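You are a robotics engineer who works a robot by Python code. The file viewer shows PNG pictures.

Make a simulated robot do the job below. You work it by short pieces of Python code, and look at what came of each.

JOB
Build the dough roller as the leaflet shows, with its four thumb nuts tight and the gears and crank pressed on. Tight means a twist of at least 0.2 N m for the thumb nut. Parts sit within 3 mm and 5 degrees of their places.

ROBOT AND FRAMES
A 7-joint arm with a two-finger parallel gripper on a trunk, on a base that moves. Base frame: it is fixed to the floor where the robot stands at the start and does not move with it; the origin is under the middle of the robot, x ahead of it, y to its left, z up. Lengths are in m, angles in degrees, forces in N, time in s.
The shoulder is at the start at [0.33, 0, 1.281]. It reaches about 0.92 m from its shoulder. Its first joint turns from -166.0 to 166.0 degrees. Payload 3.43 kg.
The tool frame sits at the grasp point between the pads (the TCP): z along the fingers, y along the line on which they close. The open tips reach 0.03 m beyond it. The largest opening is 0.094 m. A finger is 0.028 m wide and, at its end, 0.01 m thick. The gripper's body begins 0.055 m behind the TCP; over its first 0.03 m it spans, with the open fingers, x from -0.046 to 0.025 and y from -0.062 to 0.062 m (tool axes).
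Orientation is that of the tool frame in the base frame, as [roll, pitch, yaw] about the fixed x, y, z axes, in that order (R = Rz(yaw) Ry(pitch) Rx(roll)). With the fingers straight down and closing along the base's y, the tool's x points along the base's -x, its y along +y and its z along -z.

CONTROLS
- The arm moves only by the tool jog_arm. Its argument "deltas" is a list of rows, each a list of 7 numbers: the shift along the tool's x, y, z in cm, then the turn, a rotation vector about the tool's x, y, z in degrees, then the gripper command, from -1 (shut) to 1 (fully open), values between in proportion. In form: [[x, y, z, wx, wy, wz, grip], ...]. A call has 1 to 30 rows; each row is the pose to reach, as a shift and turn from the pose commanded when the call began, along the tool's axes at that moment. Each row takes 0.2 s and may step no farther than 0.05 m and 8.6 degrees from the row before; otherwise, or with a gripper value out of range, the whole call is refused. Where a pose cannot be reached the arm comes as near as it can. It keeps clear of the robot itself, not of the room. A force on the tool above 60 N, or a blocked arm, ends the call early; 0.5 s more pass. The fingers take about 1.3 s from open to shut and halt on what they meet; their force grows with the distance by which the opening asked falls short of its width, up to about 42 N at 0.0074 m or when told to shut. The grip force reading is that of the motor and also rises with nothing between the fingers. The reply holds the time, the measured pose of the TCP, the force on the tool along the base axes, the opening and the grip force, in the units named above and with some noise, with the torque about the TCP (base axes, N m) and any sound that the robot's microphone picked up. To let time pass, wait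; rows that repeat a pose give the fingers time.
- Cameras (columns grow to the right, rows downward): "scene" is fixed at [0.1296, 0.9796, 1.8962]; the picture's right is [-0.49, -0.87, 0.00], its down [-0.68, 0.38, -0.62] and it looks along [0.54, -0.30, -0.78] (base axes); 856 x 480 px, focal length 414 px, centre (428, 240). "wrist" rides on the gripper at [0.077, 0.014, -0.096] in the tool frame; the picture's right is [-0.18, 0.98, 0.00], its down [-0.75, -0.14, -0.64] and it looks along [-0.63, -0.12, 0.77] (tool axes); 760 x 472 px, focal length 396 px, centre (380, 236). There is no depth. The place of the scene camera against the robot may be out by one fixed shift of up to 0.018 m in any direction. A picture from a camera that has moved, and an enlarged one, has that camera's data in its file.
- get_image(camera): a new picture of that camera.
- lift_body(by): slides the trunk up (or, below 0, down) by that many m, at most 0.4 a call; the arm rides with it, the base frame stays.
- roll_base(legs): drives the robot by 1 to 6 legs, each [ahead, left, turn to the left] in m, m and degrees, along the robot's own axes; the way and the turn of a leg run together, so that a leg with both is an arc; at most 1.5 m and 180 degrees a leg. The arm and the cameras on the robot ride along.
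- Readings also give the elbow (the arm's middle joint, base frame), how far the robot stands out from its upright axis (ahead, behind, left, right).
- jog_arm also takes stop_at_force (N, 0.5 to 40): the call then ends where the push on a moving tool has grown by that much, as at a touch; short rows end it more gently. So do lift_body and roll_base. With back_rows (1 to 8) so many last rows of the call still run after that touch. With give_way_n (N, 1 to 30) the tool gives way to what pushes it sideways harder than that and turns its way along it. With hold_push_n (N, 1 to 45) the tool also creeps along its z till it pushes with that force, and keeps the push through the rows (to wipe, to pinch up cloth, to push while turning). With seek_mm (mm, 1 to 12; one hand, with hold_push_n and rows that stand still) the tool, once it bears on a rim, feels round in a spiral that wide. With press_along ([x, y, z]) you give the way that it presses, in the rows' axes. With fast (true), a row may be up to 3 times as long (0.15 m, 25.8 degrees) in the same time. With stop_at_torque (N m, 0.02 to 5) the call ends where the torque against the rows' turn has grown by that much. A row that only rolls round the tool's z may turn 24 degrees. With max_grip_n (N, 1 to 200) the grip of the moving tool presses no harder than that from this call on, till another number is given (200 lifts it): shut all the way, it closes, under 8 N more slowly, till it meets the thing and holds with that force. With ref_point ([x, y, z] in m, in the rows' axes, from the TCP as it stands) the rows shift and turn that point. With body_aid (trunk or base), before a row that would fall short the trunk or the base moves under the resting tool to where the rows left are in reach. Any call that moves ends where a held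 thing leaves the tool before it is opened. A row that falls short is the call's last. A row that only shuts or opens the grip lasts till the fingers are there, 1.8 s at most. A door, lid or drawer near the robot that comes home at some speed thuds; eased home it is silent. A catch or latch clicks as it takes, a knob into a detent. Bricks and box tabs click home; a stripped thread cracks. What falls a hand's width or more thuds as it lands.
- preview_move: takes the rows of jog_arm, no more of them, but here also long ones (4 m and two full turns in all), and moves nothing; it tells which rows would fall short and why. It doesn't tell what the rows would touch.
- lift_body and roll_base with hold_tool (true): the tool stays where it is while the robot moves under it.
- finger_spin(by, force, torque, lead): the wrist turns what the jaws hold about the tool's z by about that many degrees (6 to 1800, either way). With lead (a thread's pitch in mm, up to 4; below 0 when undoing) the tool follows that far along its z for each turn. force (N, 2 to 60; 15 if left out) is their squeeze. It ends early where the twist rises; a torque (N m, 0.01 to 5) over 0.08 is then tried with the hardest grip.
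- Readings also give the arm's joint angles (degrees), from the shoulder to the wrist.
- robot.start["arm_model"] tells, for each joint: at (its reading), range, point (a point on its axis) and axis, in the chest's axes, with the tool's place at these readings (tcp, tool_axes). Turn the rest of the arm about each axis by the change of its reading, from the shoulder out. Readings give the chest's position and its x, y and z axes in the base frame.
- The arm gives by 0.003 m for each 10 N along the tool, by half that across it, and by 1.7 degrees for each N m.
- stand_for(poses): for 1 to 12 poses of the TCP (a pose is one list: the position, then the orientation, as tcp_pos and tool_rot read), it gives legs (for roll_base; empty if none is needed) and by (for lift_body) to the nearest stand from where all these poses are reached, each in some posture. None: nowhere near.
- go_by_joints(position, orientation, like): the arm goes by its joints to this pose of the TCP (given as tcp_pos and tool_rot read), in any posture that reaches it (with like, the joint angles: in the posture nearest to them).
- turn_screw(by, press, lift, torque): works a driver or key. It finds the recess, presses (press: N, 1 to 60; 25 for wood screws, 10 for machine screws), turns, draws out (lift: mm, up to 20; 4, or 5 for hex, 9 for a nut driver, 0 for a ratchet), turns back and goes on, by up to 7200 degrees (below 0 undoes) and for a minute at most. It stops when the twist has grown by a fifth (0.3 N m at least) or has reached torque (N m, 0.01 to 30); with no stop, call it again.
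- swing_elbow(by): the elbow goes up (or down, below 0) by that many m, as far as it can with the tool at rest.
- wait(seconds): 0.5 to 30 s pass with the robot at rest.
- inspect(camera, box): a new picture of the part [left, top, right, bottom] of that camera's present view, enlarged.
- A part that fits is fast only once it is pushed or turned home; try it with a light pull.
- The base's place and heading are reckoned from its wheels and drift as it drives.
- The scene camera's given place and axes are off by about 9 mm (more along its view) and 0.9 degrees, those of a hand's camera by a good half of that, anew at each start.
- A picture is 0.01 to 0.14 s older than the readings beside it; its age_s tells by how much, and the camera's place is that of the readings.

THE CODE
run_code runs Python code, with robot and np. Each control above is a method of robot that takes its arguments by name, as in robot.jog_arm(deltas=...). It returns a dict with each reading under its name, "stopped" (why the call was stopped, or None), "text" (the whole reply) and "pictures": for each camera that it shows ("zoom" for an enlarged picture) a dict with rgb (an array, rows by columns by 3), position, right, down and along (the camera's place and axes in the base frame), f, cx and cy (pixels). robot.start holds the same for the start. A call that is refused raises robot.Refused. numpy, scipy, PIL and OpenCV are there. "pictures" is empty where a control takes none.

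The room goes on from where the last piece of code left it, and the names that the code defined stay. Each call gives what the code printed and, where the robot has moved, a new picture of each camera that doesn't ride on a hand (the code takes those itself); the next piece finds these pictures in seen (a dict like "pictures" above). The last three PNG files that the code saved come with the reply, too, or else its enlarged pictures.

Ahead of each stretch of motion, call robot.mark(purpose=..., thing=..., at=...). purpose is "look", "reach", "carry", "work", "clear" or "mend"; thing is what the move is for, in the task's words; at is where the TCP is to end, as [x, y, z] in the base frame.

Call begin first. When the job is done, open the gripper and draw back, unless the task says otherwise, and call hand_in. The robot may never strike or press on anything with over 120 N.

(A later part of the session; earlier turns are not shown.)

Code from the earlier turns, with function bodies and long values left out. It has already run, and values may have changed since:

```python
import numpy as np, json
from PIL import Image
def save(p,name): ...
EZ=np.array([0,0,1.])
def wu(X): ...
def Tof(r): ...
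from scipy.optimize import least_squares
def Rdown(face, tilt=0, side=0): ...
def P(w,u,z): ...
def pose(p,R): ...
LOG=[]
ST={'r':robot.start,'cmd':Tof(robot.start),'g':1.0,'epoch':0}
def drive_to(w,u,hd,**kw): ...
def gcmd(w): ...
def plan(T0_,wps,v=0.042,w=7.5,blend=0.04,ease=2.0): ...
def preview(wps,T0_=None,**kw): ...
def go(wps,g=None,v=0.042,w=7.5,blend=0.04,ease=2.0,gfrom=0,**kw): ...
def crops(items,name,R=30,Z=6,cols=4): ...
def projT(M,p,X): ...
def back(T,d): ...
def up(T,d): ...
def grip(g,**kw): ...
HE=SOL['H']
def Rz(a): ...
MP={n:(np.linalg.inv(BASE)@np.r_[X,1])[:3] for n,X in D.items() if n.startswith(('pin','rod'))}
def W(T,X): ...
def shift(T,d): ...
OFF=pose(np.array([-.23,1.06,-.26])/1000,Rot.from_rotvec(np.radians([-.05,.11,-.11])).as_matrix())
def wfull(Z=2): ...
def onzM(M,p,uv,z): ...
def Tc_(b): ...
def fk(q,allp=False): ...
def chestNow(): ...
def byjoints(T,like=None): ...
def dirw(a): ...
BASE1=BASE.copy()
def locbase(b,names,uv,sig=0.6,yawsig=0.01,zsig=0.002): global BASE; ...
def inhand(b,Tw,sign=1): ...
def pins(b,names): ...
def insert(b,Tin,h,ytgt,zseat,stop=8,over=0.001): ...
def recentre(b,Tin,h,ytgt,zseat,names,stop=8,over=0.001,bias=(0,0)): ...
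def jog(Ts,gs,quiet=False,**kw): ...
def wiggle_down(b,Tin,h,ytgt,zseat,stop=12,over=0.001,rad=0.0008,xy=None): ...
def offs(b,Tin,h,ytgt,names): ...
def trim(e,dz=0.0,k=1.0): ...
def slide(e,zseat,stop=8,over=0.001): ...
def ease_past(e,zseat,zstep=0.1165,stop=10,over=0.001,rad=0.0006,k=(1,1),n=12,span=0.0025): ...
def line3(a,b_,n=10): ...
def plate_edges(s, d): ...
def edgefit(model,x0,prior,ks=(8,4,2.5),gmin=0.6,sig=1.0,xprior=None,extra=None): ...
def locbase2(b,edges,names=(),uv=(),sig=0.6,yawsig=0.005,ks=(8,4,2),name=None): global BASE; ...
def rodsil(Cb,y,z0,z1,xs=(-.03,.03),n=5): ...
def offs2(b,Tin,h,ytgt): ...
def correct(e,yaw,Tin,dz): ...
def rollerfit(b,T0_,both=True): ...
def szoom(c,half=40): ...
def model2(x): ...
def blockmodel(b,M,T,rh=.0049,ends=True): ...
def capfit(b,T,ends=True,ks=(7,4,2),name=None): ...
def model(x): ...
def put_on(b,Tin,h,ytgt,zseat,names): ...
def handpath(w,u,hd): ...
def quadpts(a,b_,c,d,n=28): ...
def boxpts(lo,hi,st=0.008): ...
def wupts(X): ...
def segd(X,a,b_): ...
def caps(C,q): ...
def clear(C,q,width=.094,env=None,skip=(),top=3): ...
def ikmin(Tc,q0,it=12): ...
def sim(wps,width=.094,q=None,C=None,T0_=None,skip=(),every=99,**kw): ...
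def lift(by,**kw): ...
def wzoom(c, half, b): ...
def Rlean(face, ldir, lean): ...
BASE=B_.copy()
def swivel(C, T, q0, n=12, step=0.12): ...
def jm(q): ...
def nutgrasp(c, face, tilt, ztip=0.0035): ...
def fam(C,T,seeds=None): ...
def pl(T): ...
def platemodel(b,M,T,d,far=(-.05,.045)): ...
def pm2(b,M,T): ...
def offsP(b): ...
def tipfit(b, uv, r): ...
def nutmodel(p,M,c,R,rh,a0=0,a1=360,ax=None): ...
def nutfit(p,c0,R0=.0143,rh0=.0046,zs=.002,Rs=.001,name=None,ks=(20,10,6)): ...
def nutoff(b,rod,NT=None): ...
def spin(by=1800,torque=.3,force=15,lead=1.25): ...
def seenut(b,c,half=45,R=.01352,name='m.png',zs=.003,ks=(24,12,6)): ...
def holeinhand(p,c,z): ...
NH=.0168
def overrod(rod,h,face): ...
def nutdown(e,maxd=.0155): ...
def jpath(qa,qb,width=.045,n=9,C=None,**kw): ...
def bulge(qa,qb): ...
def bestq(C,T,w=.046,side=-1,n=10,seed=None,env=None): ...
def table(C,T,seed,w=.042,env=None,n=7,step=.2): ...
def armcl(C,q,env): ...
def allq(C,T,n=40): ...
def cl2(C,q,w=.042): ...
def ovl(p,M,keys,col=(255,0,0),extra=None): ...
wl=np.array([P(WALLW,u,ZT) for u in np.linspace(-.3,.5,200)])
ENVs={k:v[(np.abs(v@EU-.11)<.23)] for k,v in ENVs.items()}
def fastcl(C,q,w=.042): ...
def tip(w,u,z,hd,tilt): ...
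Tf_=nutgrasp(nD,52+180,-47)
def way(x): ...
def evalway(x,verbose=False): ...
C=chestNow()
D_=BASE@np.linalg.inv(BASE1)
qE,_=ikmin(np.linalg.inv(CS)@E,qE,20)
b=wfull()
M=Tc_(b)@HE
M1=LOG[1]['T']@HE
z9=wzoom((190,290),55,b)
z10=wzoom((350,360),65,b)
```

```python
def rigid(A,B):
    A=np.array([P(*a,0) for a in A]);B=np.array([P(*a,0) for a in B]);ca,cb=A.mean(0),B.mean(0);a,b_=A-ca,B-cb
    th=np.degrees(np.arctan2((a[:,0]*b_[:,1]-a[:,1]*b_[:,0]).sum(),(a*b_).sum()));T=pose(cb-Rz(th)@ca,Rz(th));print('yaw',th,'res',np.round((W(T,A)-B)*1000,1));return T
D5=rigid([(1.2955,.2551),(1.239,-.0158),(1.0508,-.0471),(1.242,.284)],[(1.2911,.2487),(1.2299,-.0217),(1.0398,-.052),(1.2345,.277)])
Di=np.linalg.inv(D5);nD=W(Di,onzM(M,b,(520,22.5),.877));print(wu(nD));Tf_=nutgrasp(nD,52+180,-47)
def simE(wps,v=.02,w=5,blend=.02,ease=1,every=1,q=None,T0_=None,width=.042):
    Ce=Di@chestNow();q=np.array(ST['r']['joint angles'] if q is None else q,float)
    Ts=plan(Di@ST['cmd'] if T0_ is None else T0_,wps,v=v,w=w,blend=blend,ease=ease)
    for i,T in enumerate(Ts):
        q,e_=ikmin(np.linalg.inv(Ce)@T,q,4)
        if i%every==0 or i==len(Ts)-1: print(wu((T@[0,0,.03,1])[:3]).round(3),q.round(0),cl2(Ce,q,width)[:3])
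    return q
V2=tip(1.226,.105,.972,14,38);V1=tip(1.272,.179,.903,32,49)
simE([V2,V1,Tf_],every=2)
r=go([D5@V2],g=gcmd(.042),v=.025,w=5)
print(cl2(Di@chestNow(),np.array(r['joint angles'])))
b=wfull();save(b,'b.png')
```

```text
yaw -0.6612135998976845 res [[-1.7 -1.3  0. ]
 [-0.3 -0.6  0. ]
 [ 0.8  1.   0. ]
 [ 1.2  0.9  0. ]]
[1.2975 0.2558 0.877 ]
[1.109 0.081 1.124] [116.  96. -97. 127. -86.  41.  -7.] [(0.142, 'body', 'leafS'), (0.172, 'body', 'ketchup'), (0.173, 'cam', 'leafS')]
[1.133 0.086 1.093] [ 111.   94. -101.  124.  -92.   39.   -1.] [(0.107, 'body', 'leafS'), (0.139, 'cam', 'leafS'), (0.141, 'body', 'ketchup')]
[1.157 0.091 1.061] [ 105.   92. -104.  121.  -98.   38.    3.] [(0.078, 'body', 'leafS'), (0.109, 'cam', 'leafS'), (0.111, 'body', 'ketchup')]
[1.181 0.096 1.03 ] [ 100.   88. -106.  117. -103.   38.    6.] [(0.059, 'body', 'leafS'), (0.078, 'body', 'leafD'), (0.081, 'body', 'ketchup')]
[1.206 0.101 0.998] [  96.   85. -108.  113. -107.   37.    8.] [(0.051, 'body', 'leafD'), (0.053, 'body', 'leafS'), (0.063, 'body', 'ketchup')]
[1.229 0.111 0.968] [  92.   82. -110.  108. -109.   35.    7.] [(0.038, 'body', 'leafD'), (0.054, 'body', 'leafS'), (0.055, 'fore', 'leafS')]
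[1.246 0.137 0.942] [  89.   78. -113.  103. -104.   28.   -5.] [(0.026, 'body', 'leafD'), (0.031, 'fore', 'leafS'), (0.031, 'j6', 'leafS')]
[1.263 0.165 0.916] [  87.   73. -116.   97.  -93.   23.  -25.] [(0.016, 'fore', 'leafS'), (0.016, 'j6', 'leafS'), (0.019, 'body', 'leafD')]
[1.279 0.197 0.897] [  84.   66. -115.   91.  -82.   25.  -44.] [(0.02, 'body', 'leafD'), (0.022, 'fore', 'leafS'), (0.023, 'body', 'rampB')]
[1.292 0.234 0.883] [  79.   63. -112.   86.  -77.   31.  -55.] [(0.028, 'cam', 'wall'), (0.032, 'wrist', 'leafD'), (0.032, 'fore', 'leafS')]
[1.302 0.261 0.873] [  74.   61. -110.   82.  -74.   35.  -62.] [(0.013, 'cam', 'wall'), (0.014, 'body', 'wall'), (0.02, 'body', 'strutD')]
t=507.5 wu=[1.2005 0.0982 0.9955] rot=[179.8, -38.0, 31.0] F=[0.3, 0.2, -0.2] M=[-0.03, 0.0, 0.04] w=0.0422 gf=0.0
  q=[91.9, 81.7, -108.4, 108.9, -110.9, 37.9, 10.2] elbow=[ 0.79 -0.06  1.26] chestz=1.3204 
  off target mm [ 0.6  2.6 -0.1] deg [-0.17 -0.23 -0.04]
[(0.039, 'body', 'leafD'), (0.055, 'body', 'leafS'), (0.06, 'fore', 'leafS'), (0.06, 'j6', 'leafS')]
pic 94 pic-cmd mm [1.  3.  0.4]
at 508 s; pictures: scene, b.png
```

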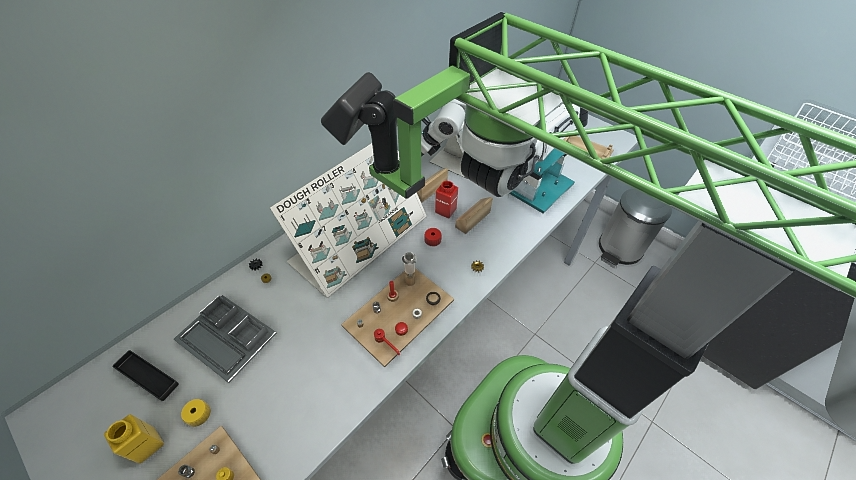

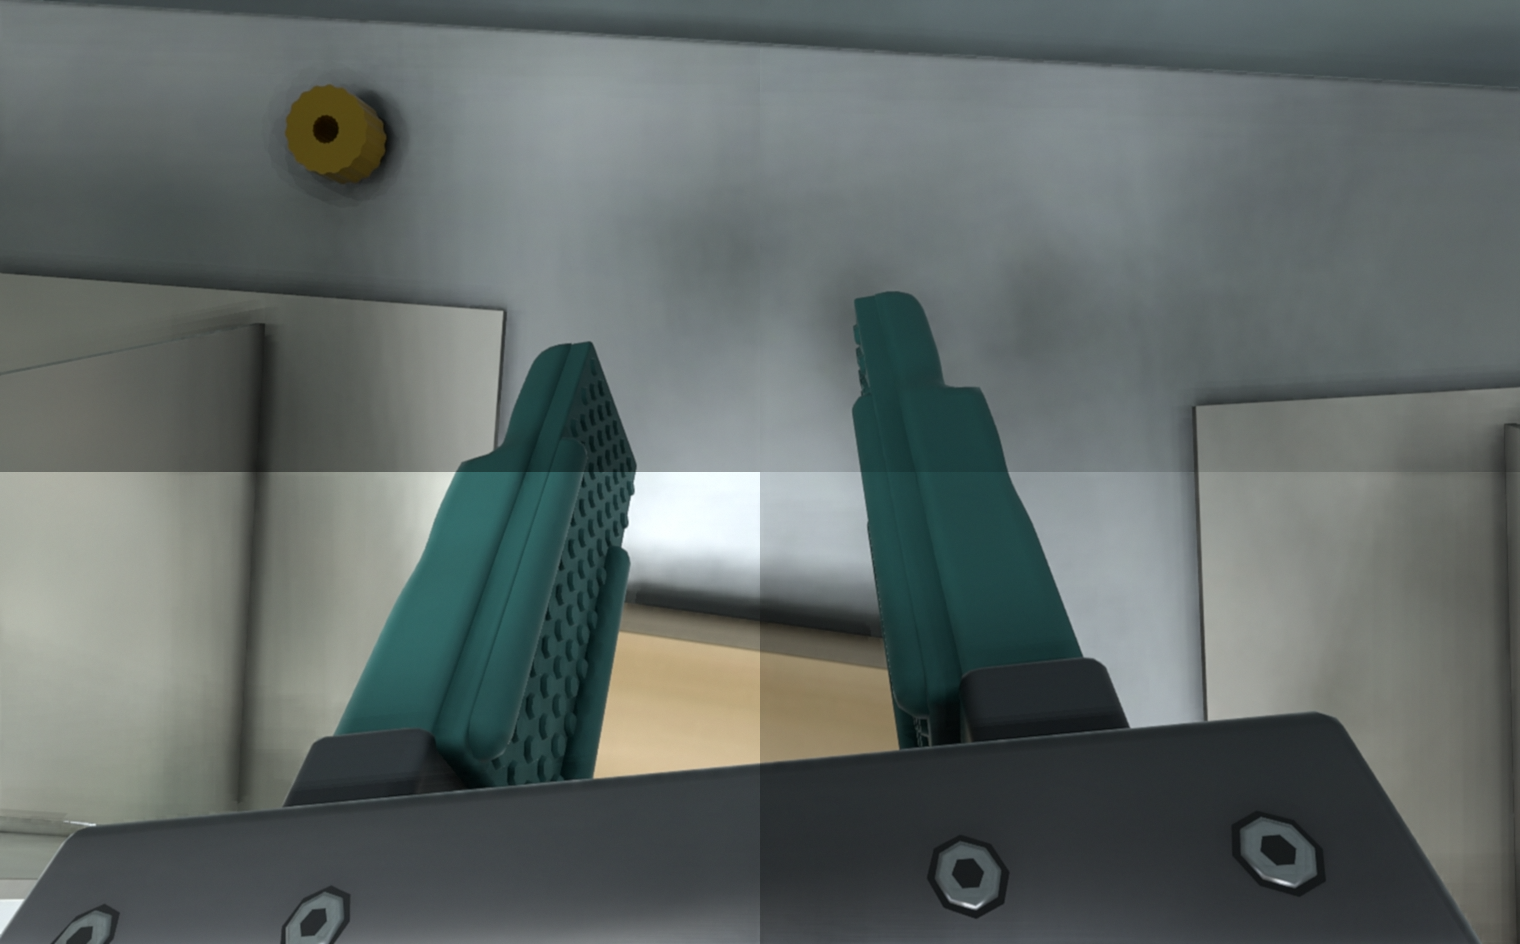

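```python
M=Tc_(b)@HE
c=seenut(b,onzM(M,b,(325.5,129),.877),40,zs=.001)
for nm,q,z in[('footD',(503,310),.862),('footS',(1196,406),.862),('wall',(100,6),.86),('wall',(400,23),.86),('wall',(1400,84),.86),('strut',(258,324),.862)]:
    X=onzM(M,b,q,z);print(nm,wu(X).round(4),'e1',wu(W(Di,X)).round(4))
print('nut e1',wu(W(Di,c)))
nD=W(Di,c)
def tiltgrasp(c,hd,tilt,fwd=.005,ztip=.0038,zt=None):
    R=Rdown(hd+180,-tilt);th=np.radians(tilt);zt=c[2]-.0168 if zt is None else zt
    return pose(np.r_[c[:2],zt+ztip+.014*np.sin(th)]+dirw(hd)*fwd-R[:,2]*.03,R)
Tf_=tiltgrasp(nD,50,48);V1=tip(1.272,.181,.904,33,48);V0=up(back(Tf_,.035),-.010)
simE([V1,V0,Tf_],v=.015,every=1);
```

```text
edgefit n 137 median |res| 0.37 >2px 1
nut [1.2925 0.2485 0.8765] R [13.52  4.36] sd [0.08 0.49 0.61 0.01 0.04]
  in tool [  25.47 -129.22  170.84]
footD [1.243  0.1933 0.862 ] e1 [1.25   0.1999 0.862 ]
footS [ 1.2308 -0.023   0.862 ] e1 [ 1.2404 -0.0166  0.862 ]
wall [1.3352 0.3456 0.86  ] e1 [1.3406 0.3532 0.86  ]
wall [1.3336 0.2367 0.86  ] e1 [1.3401 0.2443 0.86  ]
wall [ 1.3277 -0.0688  0.86  ] e1 [ 1.3377 -0.0613  0.86  ]
strut [1.2318 0.2788 0.862 ] e1 [1.2379 0.2852 0.862 ]
nut e1 [1.299  0.2557 0.8765]
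[1.229 0.11  0.968] [  92.   81. -109.  108. -109.   36.    7.] [(0.039, 'body', 'leafD'), (0.053, 'body', 'leafS'), (0.055, 'fore', 'leafS')]
[1.235 0.12  0.959] [  91.   80. -110.  106. -108.   34.    3.] [(0.034, 'body', 'leafD'), (0.046, 'fore', 'leafS'), (0.046, 'j6', 'leafS')]
[1.241 0.129 0.95 ] [  90.   79. -112.  105. -106.   31.   -1.] [(0.029, 'body', 'leafD'), (0.038, 'fore', 'leafS'), (0.038, 'j6', 'leafS')]
[1.247 0.139 0.941] [  89.   77. -113.  103. -103.   29.   -6.] [(0.025, 'body', 'leafD'), (0.03, 'fore', 'leafS'), (0.03, 'j6', 'leafS')]
[1.253 0.149 0.933] [  88.   76. -114.  101. -100.   27.  -12.] [(0.022, 'body', 'leafD'), (0.023, 'fore', 'leafS'), (0.023, 'j6', 'leafS')]
[1.259 0.159 0.924] [  87.   74. -115.   99.  -96.   25.  -19.] [(0.018, 'fore', 'leafS'), (0.018, 'j6', 'leafS'), (0.02, 'body', 'leafD')]
[1.265 0.169 0.915] [  87.   72. -115.   97.  -92.   24.  -27.] [(0.015, 'fore', 'leafS'), (0.015, 'j6', 'leafS'), (0.018, 'body', 'leafD')]
[1.27  0.179 0.907] [  86.   69. -115.   94.  -87.   25.  -35.] [(0.016, 'fore', 'leafS'), (0.016, 'j6', 'leafS'), (0.017, 'body', 'leafD')]
[1.274 0.192 0.901] [  85.   67. -114.   92.  -84.   26.  -43.] [(0.017, 'body', 'leafD'), (0.019, 'fore', 'leafS'), (0.02, 'j6', 'leafS')]
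[1.278 0.206 0.897] [  84.   65. -113.   91.  -81.   29.  -49.] [(0.02, 'body', 'leafD'), (0.022, 'fore', 'leafS'), (0.025, 'body', 'rampB')]
[1.281 0.22  0.893] [  82.   63. -112.   89.  -78.   32.  -54.] [(0.025, 'body', 'leafD'), (0.026, 'fore', 'leafS'), (0.028, 'body', 'rampB')]
[1.285 0.233 0.889] [  80.   62. -111.   87.  -76.   34.  -59.] [(0.03, 'fore', 'leafS'), (0.031, 'body', 'leafD'), (0.031, 'body', 'rampB')]
[1.29  0.245 0.883] [  78.   61. -110.   85.  -76.   35.  -61.] [(0.027, 'cam', 'wall'), (0.029, 'body', 'wall'), (0.033, 'wrist', 'leafD')]
[1.298 0.255 0.877] [  76.   60. -110.   83.  -76.   34.  -61.] [(0.019, 'cam', 'wall'), (0.021, 'body', 'wall'), (0.024, 'body', 'strutD')]
[1.302 0.259 0.874] [  75.   60. -109.   82.  -76.   34.  -61.] [(0.015, 'cam', 'wall'), (0.017, 'body', 'wall'), (0.02, 'body', 'strutD')]
at 508 s; pictures: m.png
```

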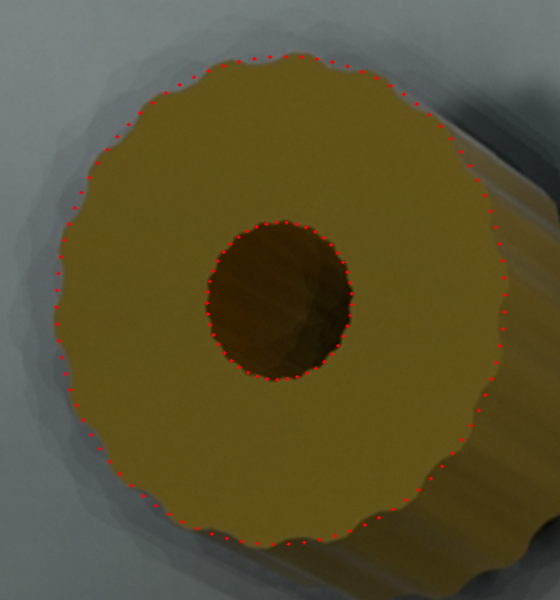

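```python
r=go([D5@V1,D5@V0],v=.012,w=3,blend=.02,ease=1,stop_at_force=6)
print(cl2(Di@chestNow(),np.array(r['joint angles'])))
b=wfull();save(b,'b.png')
```

```text
t=514.6 wu=[1.2654 0.217  0.9081] rot=[-179.7, -47.9, 66.7] F=[0.0, 0.3, 0.9] M=[-0.01, 0.02, -0.06] w=0.0422 gf=0.1
  q=[78.8, 61.4, -109.9, 85.9, -75.7, 35.7, -60.5] elbow=[ 0.86 -0.    1.13] chestz=1.3196 
  off target mm [1.6 0.4 0.7] deg [ 0.04  0.07 -0.01]
[(0.031, 'fore', 'leafS'), (0.032, 'cam', 'wall'), (0.033, 'body', 'leafD'), (0.033, 'wrist', 'leafD')]
pic 95 pic-cmd mm [1.2 0.3 1.3]
at 515 s; pictures: scene, b.png
```

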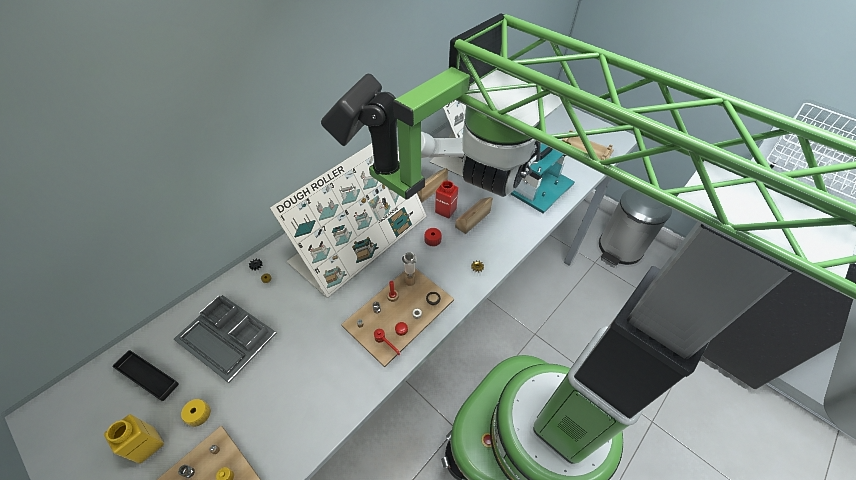

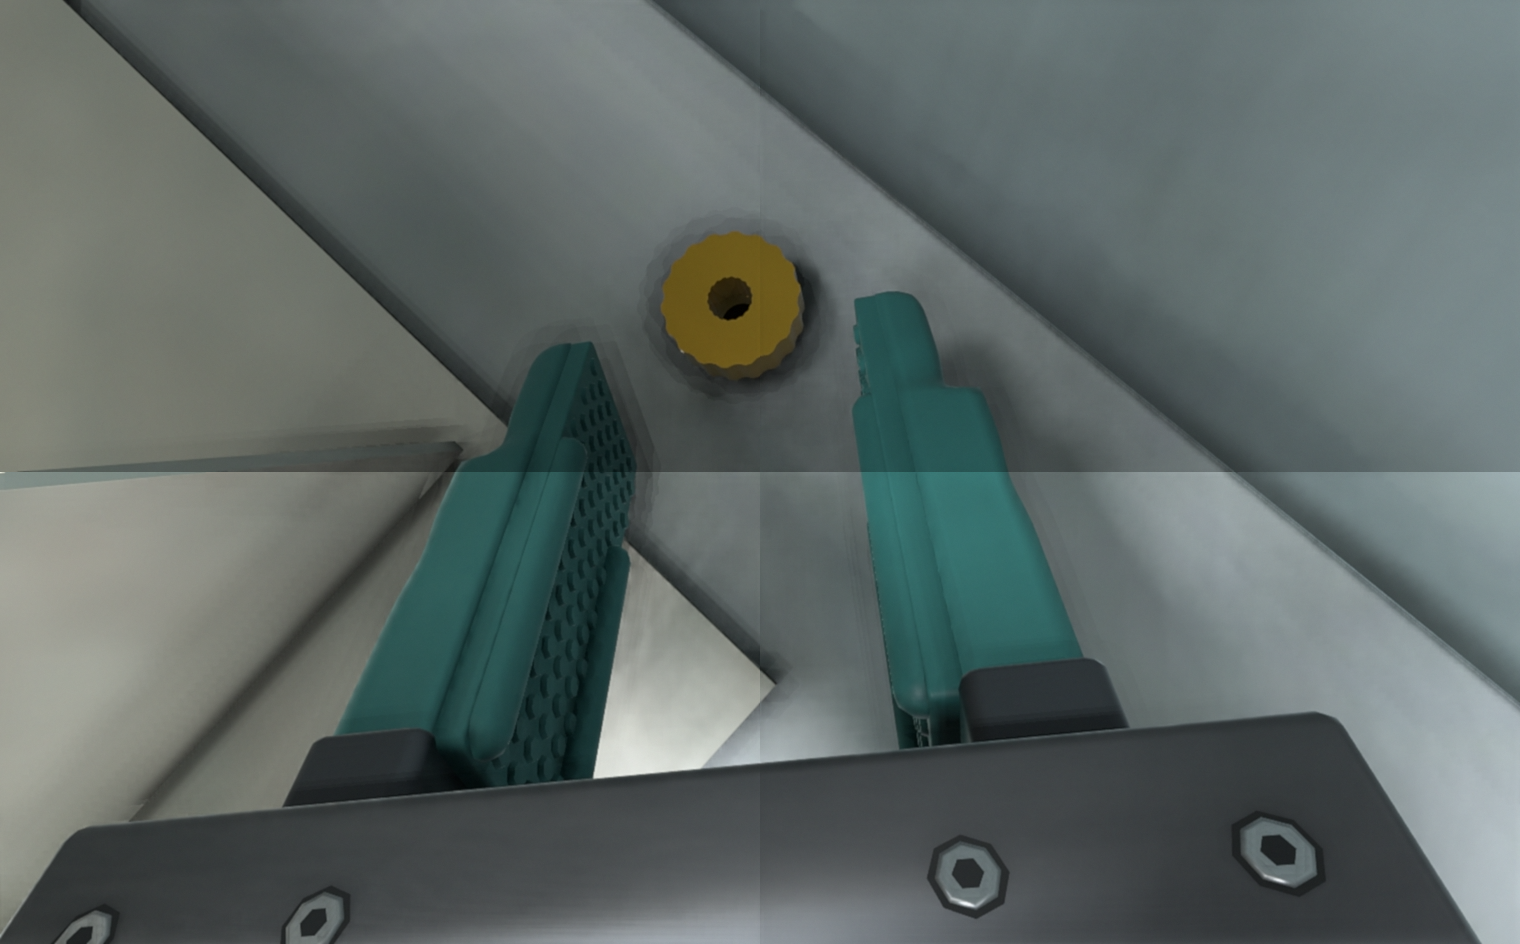

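```python
M=Tc_(b)@HE
c=seenut(b,onzM(M,b,(730,298),.877),45,zs=.002)
Tg=tiltgrasp(c,49.3,48,fwd=.005,ztip=.004)
print(wu(Tg[:3,3]),wu((D5@Tf_)[:3,3]))
r=go([Tg],v=.008,w=3,ease=1,stop_at_force=6)
b=wfull();c=seenut(b,c,50,zs=.002);save(b,'b.png')
```

```text
edgefit n 137 median |res| 0.53 >2px 31
nut [1.2921 0.2493 0.8766] R [13.52  4.35] sd [0.03 0.12 0.3  0.01 0.03]
  in tool [ 6.31 -0.91 52.96]
[1.2808 0.2361 0.8943] [1.2813 0.2354 0.8939]
t=516.4 wu=[1.2816 0.2376 0.8944] rot=[-179.7, -48.0, 66.7] F=[0.1, -0.5, 0.3] M=[0.05, 0.0, -0.06] w=0.0422 gf=0.0
  q=[74.5, 60.0, -109.4, 82.8, -76.2, 33.9, -59.6] elbow=[0.89 0.01 1.12] chestz=1.3196 
  off target mm [1.3 0.5 0.1] deg [0.14 0.04 0.03]
pic 96 pic-cmd mm [0.6 1.4 1. ]
edgefit n 137 median |res| 0.51 >2px 32
nut [1.2914 0.2489 0.8771] R [13.52  4.34] sd [0.03 0.07 0.26 0.01 0.03]
  in tool [-1.64 -0.31 23.76]
at 516 s; pictures: scene, m.png, b.png
```

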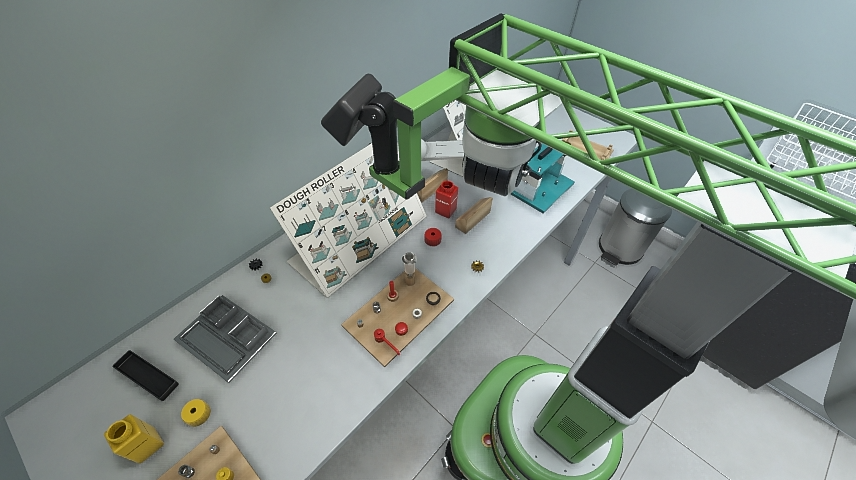

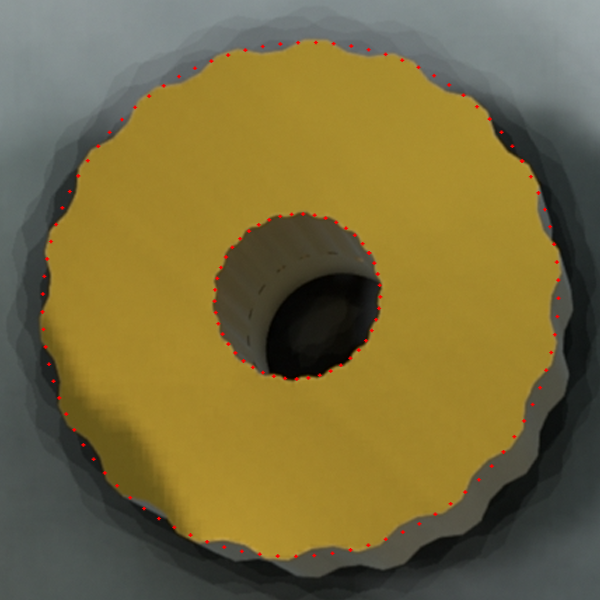

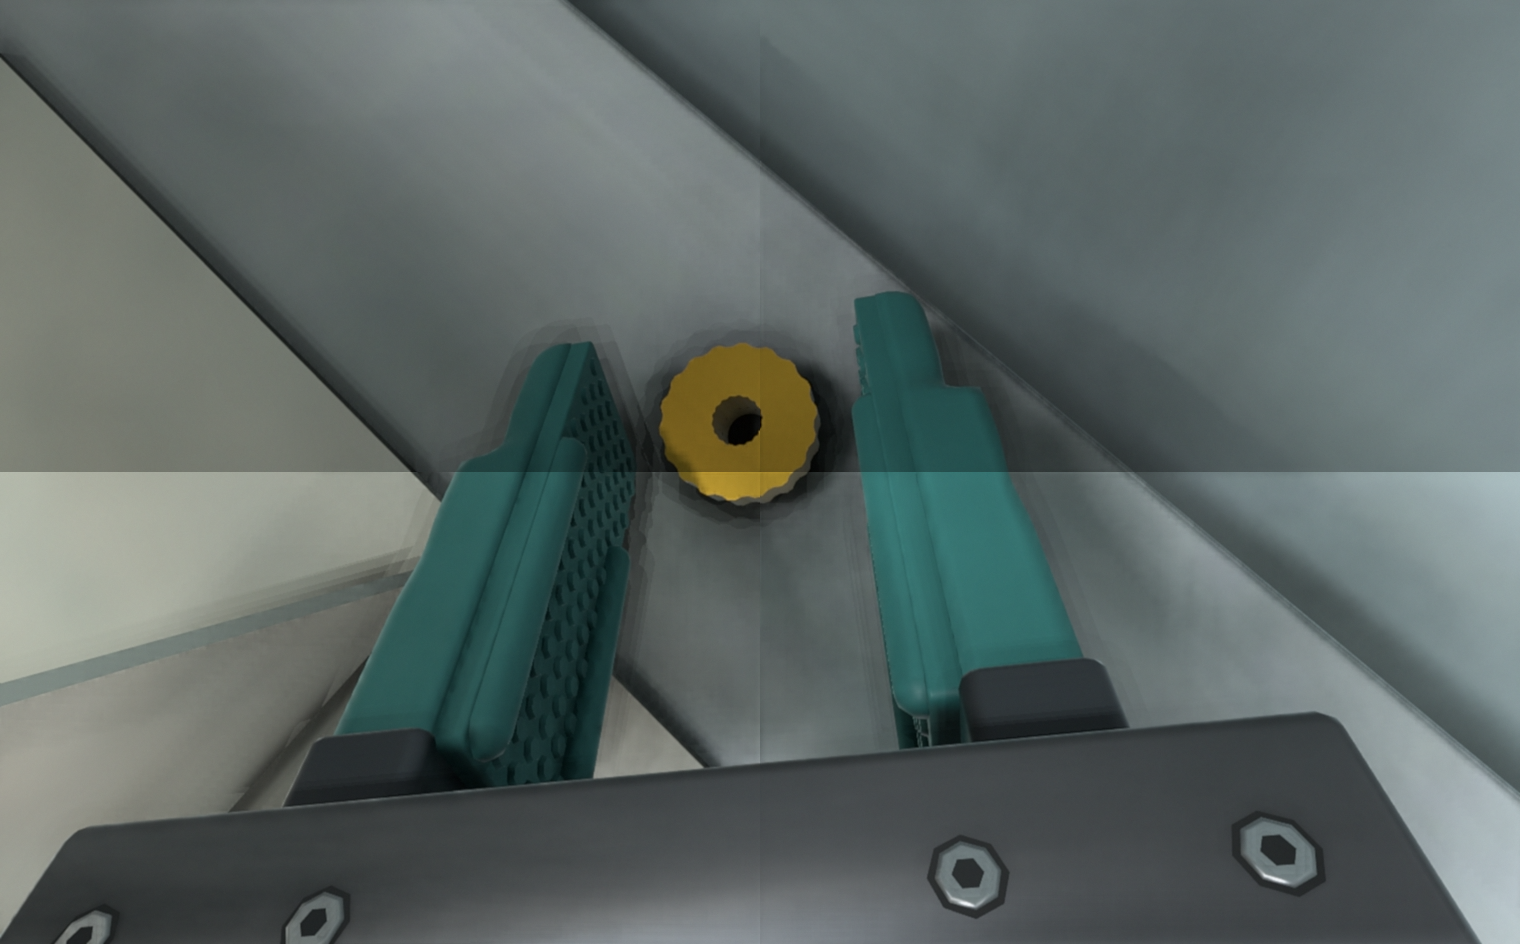

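```python
r=grip(-1)
b=wfull();M=Tc_(b)@HE;p=wzoom(projT(M,b,c),50,b);save(p,'z.png');zD0=p
NT=holeinhand(p,c,c[2]);print(NT*1000)
Tin=pose(NT,Tc_(b)[:3,:3].T)   # nut frame (top centre, z up) in the tool
BASE=D5@BASE1;BASE[2,3]=.8784;print(wu(BASE[:3,3]))
def overrodT(rod,h,hd,tilt=48):
    R=Rdown(hd+180,-tilt);return pose(W(BASE,MP['rod'+rod+'_t'])+EZ*(h+NH)-R@NT,R)
ENVs['asm']=W(BASE1,np.array([[x,y,z] for x in np.linspace(-.042,.042,6) for y in np.linspace(-.09,.09,11) for z in(.06,.121)]+[[0,y,.141] for y in np.linspace(-.035,.035,8)]+[[sx*.03,-sx*-.08,.138] for sx in(1,-1)]))
out=[up(back(Tf_,.012),.002),V0,V1,V2,tip(1.10,.05,1.09,0,40)]
for hd in(-30,-60):
    print(hd);simE(out+[tip(.99,-.15,1.09,hd*.7,45),Di@overrodT('BR',.025,hd)],v=.03,w=7,every=3,width=.026);
```

```text
t=517.4 wu=[1.2818 0.2376 0.8944] rot=[-179.7, -48.0, 66.7] F=[0.2, -0.3, 0.5] M=[-0.02, -0.05, 0.01] w=0.0249 gf=42.0
  q=[74.4, 60.0, -109.4, 82.7, -76.2, 33.9, -59.6] elbow=[0.89 0.01 1.12] chestz=1.3195 ['mean force: [0.01, -0.05, -0.35]']
  off target mm [1.5 0.5 0.1] deg [0.14 0.04 0.03]
pic 97 pic-cmd mm [0.9 1.4 1. ]
edgefit n 46 median |res| 0.49 >2px 0
[-1.4573  0.0276 23.9579]
[ 0.8636 -0.1821  0.8784]
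-30
[1.295 0.251 0.884] [  77.   61. -110.   84.  -76.   35.  -60.] [(0.022, 'cam', 'wall'), (0.024, 'body', 'wall'), (0.028, 'body', 'strutD')]
[1.269 0.177 0.909] [  86.   71. -116.   95.  -88.   24.  -33.] [(0.016, 'fore', 'leafS'), (0.016, 'j6', 'leafS'), (0.017, 'body', 'leafD')]
[1.231 0.114 0.964] [  89.   86. -114.  107. -108.   29.   10.] [(0.037, 'body', 'leafD'), (0.051, 'fore', 'leafS'), (0.051, 'j6', 'leafS')]
[1.172 0.081 1.023] [ 100.   93. -109.  119. -110.   34.   20.] [(0.056, 'body', 'leafS'), (0.073, 'body', 'ketchup'), (0.08, 'cam', 'leafS')]
[1.109 0.054 1.081] [ 113.  100. -104.  128. -105.   34.   22.] [(0.129, 'body', 'leafS'), (0.129, 'body', 'ketchup'), (0.139, 'cam', 'leafS')]
[ 1.061 -0.021  1.09 ] [ 125.  102. -106.  124.  -97.   29.   11.] [(0.121, 'body', 'asm'), (0.143, 'body', 'ketchup'), (0.176, 'body', 'leafS')]
[ 1.017 -0.102  1.09 ] [ 132.  100. -108.  117.  -88.   26.   -2.] [(0.101, 'body', 'asm'), (0.151, 'wrist', 'asm'), (0.181, 'body', 'ketchup')]
[ 0.969 -0.179  1.081] [ 137.   94. -107.  107.  -80.   28.  -15.] [(0.085, 'body', 'asm'), (0.133, 'wrist', 'asm'), (0.186, 'cam', 'asm')]
[ 0.918 -0.251  1.059] [ 140.   85. -105.   95.  -74.   31.  -30.] [(0.06, 'body', 'asm'), (0.119, 'wrist', 'asm'), (0.157, 'cam', 'asm')]
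[ 0.909 -0.263  1.055] [ 140.   84. -105.   93.  -73.   31.  -32.] [(0.058, 'body', 'asm'), (0.119, 'wrist', 'asm'), (0.154, 'cam', 'asm')]
-60
[1.295 0.251 0.884] [  76.   61. -110.   84.  -76.   35.  -60.] [(0.022, 'cam', 'wall'), (0.024, 'body', 'wall'), (0.028, 'body', 'strutD')]
[1.269 0.178 0.908] [  85.   70. -115.   95.  -87.   24.  -34.] [(0.016, 'fore', 'leafS'), (0.016, 'j6', 'leafS'), (0.017, 'body', 'leafD')]
[1.232 0.115 0.963] [  89.   86. -114.  107. -107.   29.    9.] [(0.036, 'body', 'leafD'), (0.049, 'fore', 'leafS'), (0.049, 'j6', 'leafS')]
[1.174 0.082 1.021] [ 100.   93. -109.  119. -110.   34.   20.] [(0.055, 'body', 'leafS'), (0.072, 'body', 'ketchup'), (0.079, 'cam', 'leafS')]
[1.112 0.055 1.079] [ 113.  100. -104.  128. -106.   35.   22.] [(0.124, 'body', 'leafS'), (0.127, 'body', 'ketchup'), (0.136, 'cam', 'leafS')]
[ 1.063 -0.019  1.09 ] [ 124.  100. -102.  128. -111.   36.   31.] [(0.124, 'body', 'asm'), (0.138, 'body', 'ketchup'), (0.173, 'body', 'leafS')]
[ 1.018 -0.102  1.09 ] [ 130.   97. -100.  125. -118.   40.   41.] [(0.1, 'body', 'asm'), (0.158, 'wrist', 'asm'), (0.164, 'body', 'ketchup')]
[ 0.968 -0.18   1.081] [ 134.   94. -100.  118. -124.   43.   47.] [(0.085, 'body', 'asm'), (0.136, 'wrist', 'asm'), (0.184, 'cam', 'asm')]
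[ 0.916 -0.253  1.058] [ 136.   90. -101.  109. -128.   42.   49.] [(0.059, 'body', 'asm'), (0.108, 'wrist', 'asm'), (0.156, 'cam', 'asm')]
[ 0.907 -0.265  1.055] [ 136.   90. -101.  108. -129.   42.   50.] [(0.055, 'body', 'asm'), (0.105, 'wrist', 'asm'), (0.153, 'cam', 'asm')]
at 517 s; pictures: scene, z.png
```

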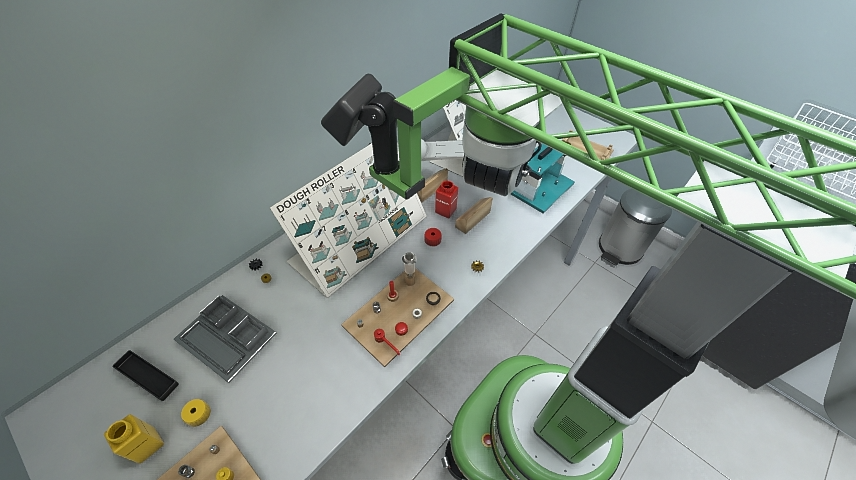

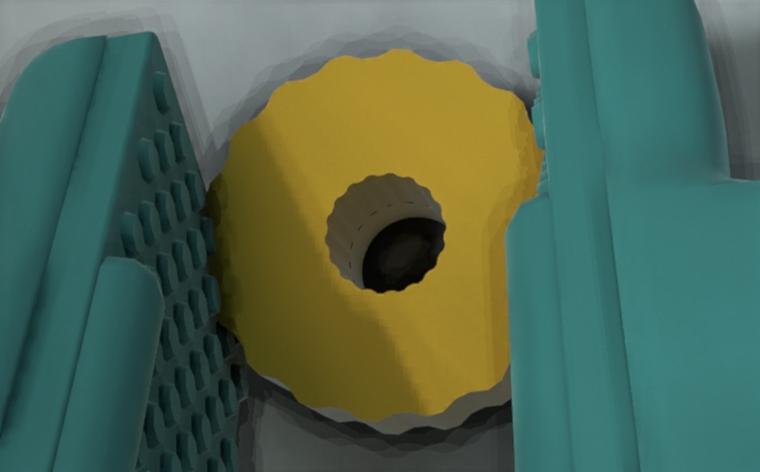

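```python
Tt=overrodT('BR',.012,-30);Th=shift(Tt,-dirw(-45)*.028)
robot.mark(purpose='carry',thing='third thumb nut',at=[float(v) for v in overrodT('BR',-.012,-30)[:3,3]])
r=go([D5@T for T in out[:4]],v=.014,w=3.5,blend=.02,ease=1.5)
print(cl2(Di@chestNow(),np.array(r['joint angles'])))
if not r['stopped']:
    wps=[D5@out[4],D5@tip(.98,-.12,1.085,-21,45),up(Th,.015),Th]
    pr=preview(wps,blend=[.05,.05,.015],v=.035)
    if 'every row' in pr['text']:
        r=go(wps,blend=[.05,.05,.015],v=.035)
        b=wfull();save(b,'b.png')
```

```text
t=521.0 wu=[1.2016 0.0976 0.997 ] rot=[-179.8, -37.9, 31.1] F=[-0.4, 0.8, -0.4] M=[-0.03, 0.02, 0.0] w=0.0249 gf=42.1
  q=[90.6, 84.7, -110.6, 108.4, -108.7, 34.8, 10.7] elbow=[ 0.8  -0.07  1.27] chestz=1.3195 
  off target mm [1.7 2.1 1.4] deg [0.05 0.02 0.31]
[(0.04, 'body', 'leafD'), (0.053, 'body', 'leafS'), (0.058, 'fore', 'leafS'), (0.058, 'j6', 'leafS')]
18 every row is in reach
t=525.0 wu=[ 0.8566 -0.2316  1.0617] rot=[180.0, -47.8, -12.1] F=[-0.1, 0.3, -0.3] M=[0.01, 0.0, 0.02] w=0.0249 gf=41.9
  q=[144.9, 81.8, -104.3, 96.1, -75.8, 32.7, -32.5] elbow=[0.49 0.07 1.25] chestz=1.3169 
  off target mm [-2.1  2.1 -0.1] deg [-0.09  0.11  0.31]
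pic 98 pic-cmd mm [-0.6  1.6  0.3]
at 525 s; pictures: scene, b.png
```

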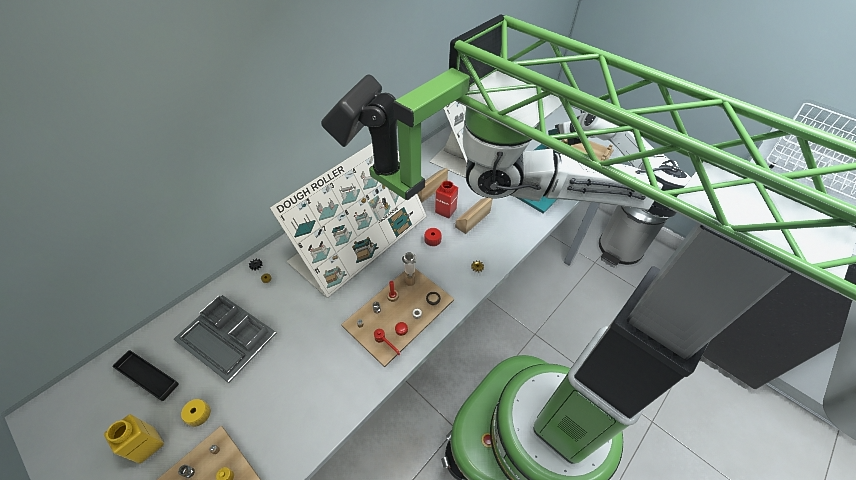

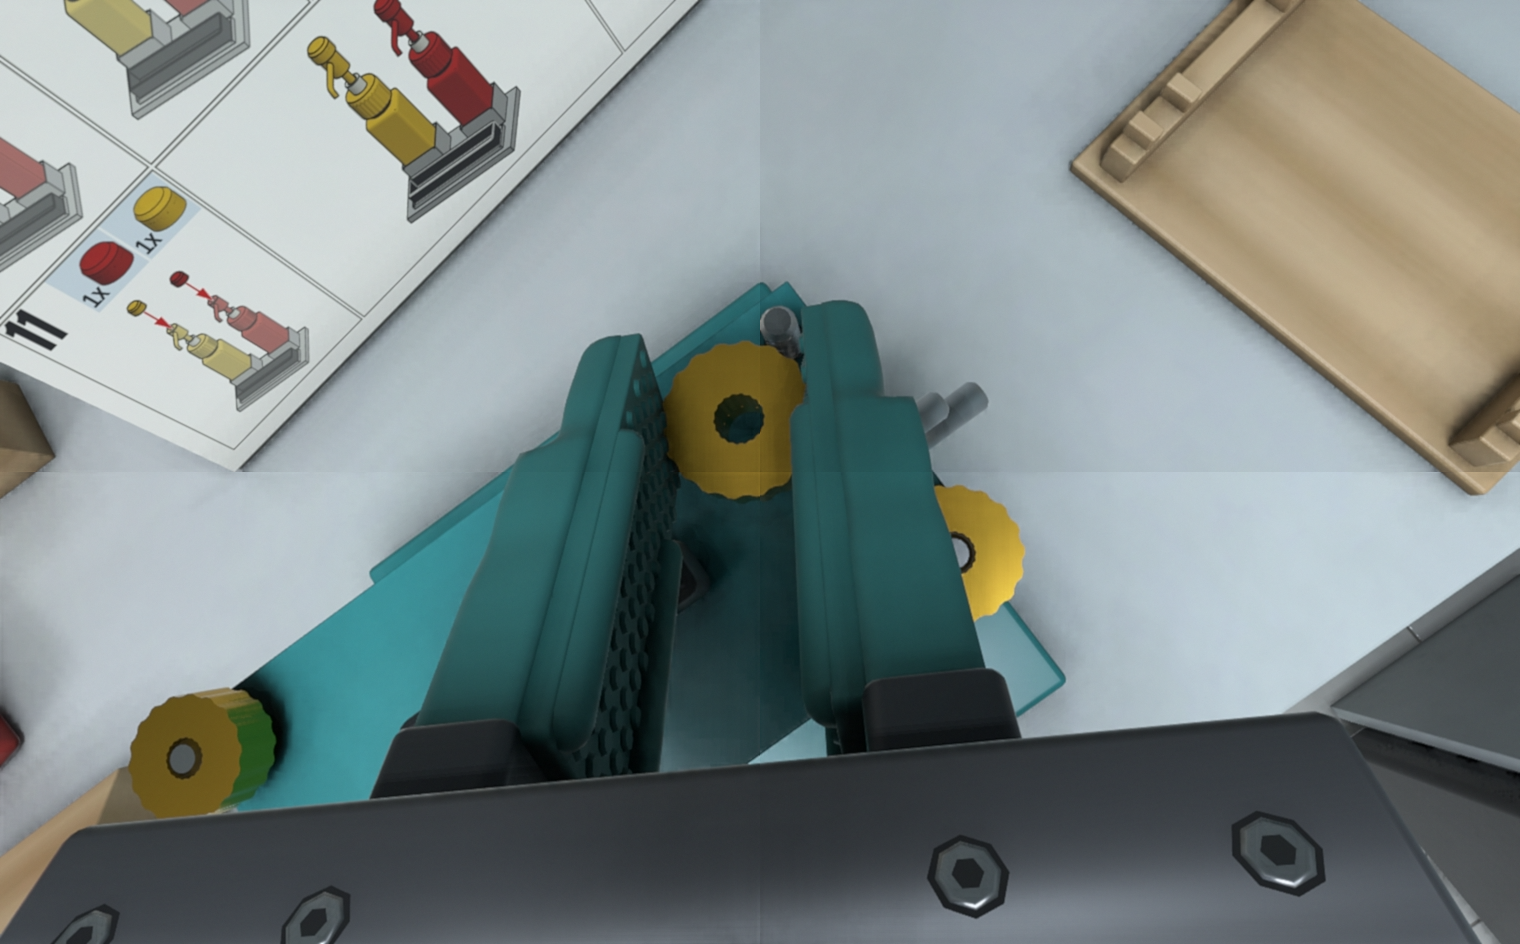

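```python
uv=[tipfit(b,(777,321),13),tipfit(b,(182,759),12),(955.5,552)];print(uv)
crops([(b,u) for u in uv],'c.png',R=30,Z=6)
locbase(b,['rodBR_t','rodBL_t','rodFR_t'],uv,sig=[.4,.6,1.5],yawsig=.01)
p=wzoom((738,420),50,b);save(p,'z.png');NT2=holeinhand(p,W(Tc_(b),NT),W(Tc_(b),NT)[2]);print(NT2*1000)
def nutoffT(b,rod):
    T=np.linalg.inv(BASE)@b['Tf']@Tin;c=W(T,[0,0,-NH])-MP['rod'+rod+'_t'];print('nut bottom - rod tip mm',(c*1000).round(2),'axis',np.degrees(T[:2,2]).round(2));return c
e=nutoffT(b,'BR')
```

```text
[array([776.4207, 319.399 ]), array([181.9635, 758.3927]), (955.5, 552)]
res [ 0.5 -0.  -0.1  0.3 -1.6 -0.5 -0.   0.1 -0.2  0.1  0.2  0. ] base moved mm [-0.23  0.88 -0.48] yaw 0.04 -> [ 0.8634 -0.1812  0.8779] -1.04
edgefit n 46 median |res| 0.48 >2px 0
[-1.4707  0.0374 23.9431]
nut bottom - rod tip mm [-20.02  18.44  12.48] axis [0.13 0.24]
at 525 s; pictures: c.png, z.png
```

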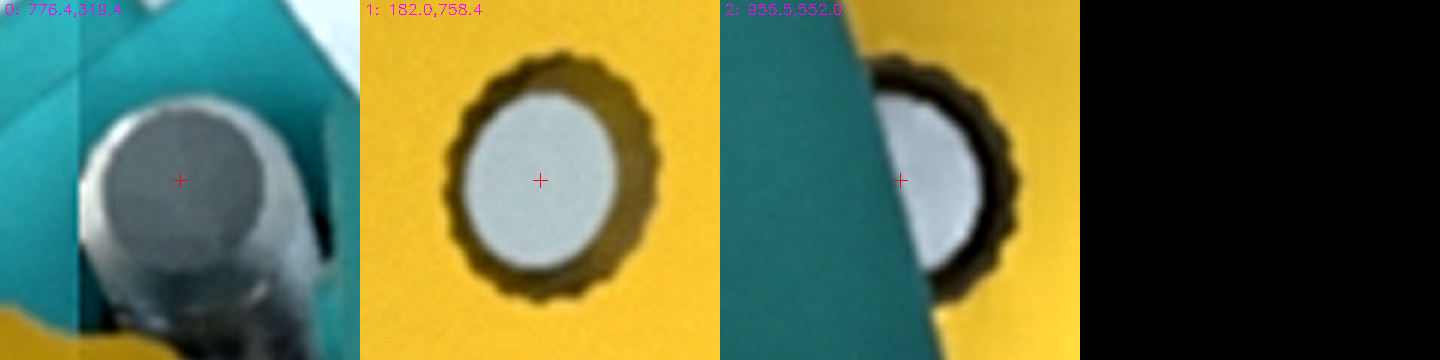

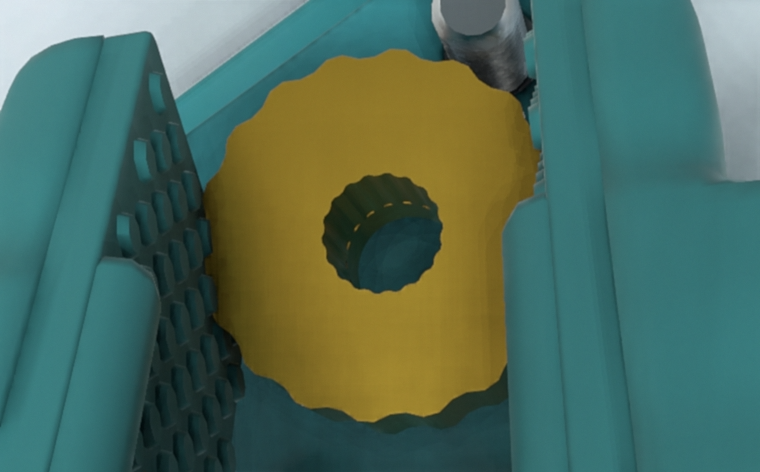

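```python
T2=shift(ST['cmd'],-e[0]*BASE[:3,0]-e[1]*BASE[:3,1]+dirw(-30)*.0002)
r=go([up(T2,-.002),up(T2,-(e[2]-.004))],v=.012,blend=.008,ease=1)
b=wfull();M=Tc_(b)@HE;pr=projT(M,b,W(BASE,[MP[n] for n in['rodBR_t','rodBL_t','rodFR_t']]));print(pr);crops([(b,u) for u in pr],'c.png',R=40,Z=4);p=wzoom((738,420),50,b);save(p,'z.png')
```

```text
t=526.2 wu=[ 0.8764 -0.251   1.0539] rot=[179.9, -47.8, -12.1] F=[-0.1, -1.2, -1.1] M=[0.03, -0.02, -0.02] w=0.0249 gf=41.8
  q=[140.7, 80.8, -104.0, 91.8, -75.7, 32.3, -32.7] elbow=[0.51 0.05 1.25] chestz=1.3169 
  off target mm [-2.1  1.6  0.5] deg [-0.16  0.13  0.23]
pic 99 pic-cmd mm [-2.   2.2  0.4]
[[755.9108 439.2582]
 [121.5869 904.2979]
 [944.4596 698.7824]]
at 526 s; pictures: scene, c.png, z.png
```

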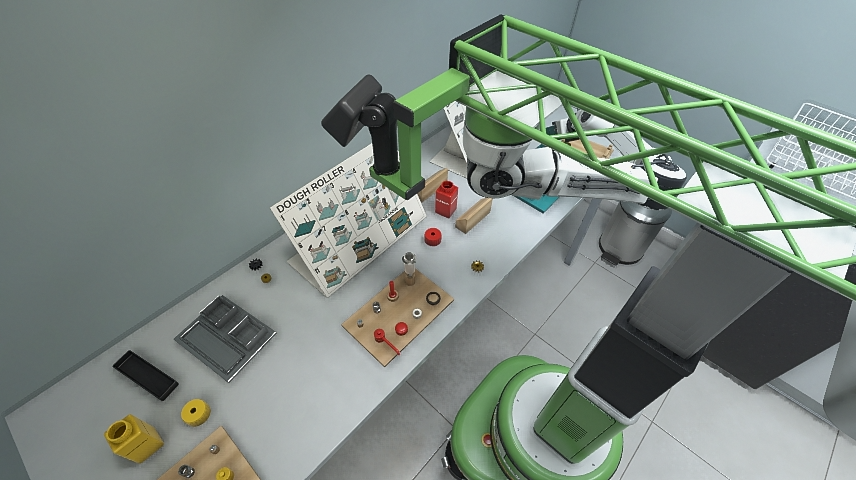

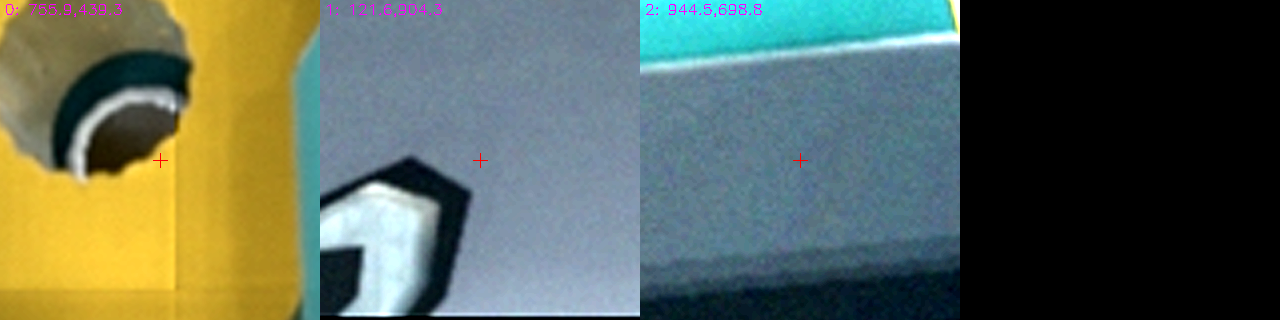

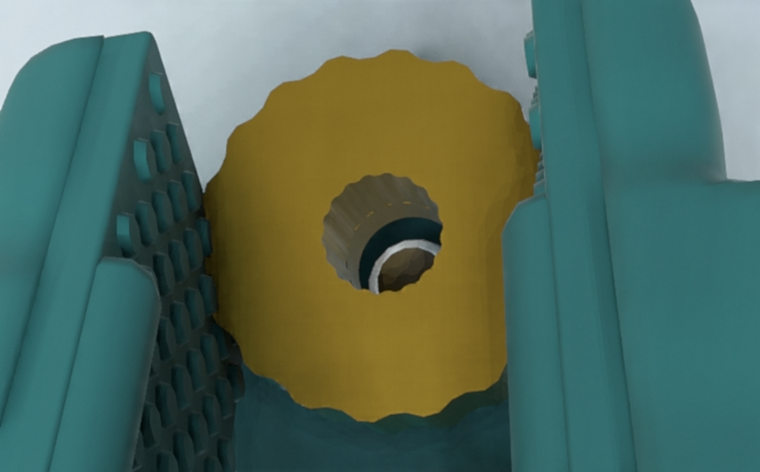

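```python
Mz=Tc_(p)@HE;ctip=W(BASE,MP['rodBR_t'])
E=np.array([(378,288),(381,274),(388,261),(399,252),(413,247),(428,247)],float)
Xe=np.array([onzM(Mz,p,q,ctip[2]) for q in E])
s=least_squares(lambda x:np.linalg.norm(Xe[:,:2]-x,axis=1)-.00292,ctip[:2]);d=np.r_[s.x-ctip[:2],0];print(wu(d)*1000,s.fun*1000)
BASE=shift(BASE,d);b['Tf']=Tc_(b);e=nutoffT(b,'BR')
T2=shift(ST['cmd'],-e[0]*BASE[:3,0]-e[1]*BASE[:3,1]);z0=T2[2,3]
ds=np.r_[.001,e[2]+np.arange(-.001,.0085,.002),e[2]+np.arange(.0085,.0155,.001)]
r=jog([up(T2,-d_) for d_ in ds],[-1]*len(ds),stop_at_force=4)
print('nut bottom below tip mm',round((z0-ST['cmd'][2,3]-e[2])*1000,1))
b=wfull();p=wzoom((738,420),50,b);save(p,'z.png')
```

```text
[0.5147 0.544  0.    ] [ 0.1878 -0.0209 -0.0727 -0.0895 -0.0073  0.18  ]
nut bottom - rod tip mm [-0.36 -0.49  3.95] axis [0.2 0. ]
t=527.9 wu=[ 0.8774 -0.2514  1.0483] rot=[180.0, -47.8, -12.1] F=[-0.5, -0.2, -0.9] M=[0.0, 0.01, 0.01] w=0.0249 gf=41.7
  q=[140.5, 80.3, -104.4, 91.5, -75.9, 32.0, -32.8] elbow=[0.51 0.05 1.25] chestz=1.3169 ["stopped in row 6: the force on the tool changed by as much as was asked; the commanded pose now lies on the row's line, as far along as the tool got"]
  off target mm [-1.5  0.7 13.4] deg [-0.09  0.11  0.31]
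nut bottom below tip mm 1.1
pic 100 pic-cmd mm [0.2 1.  0.2]
at 528 s; pictures: scene, z.png
```

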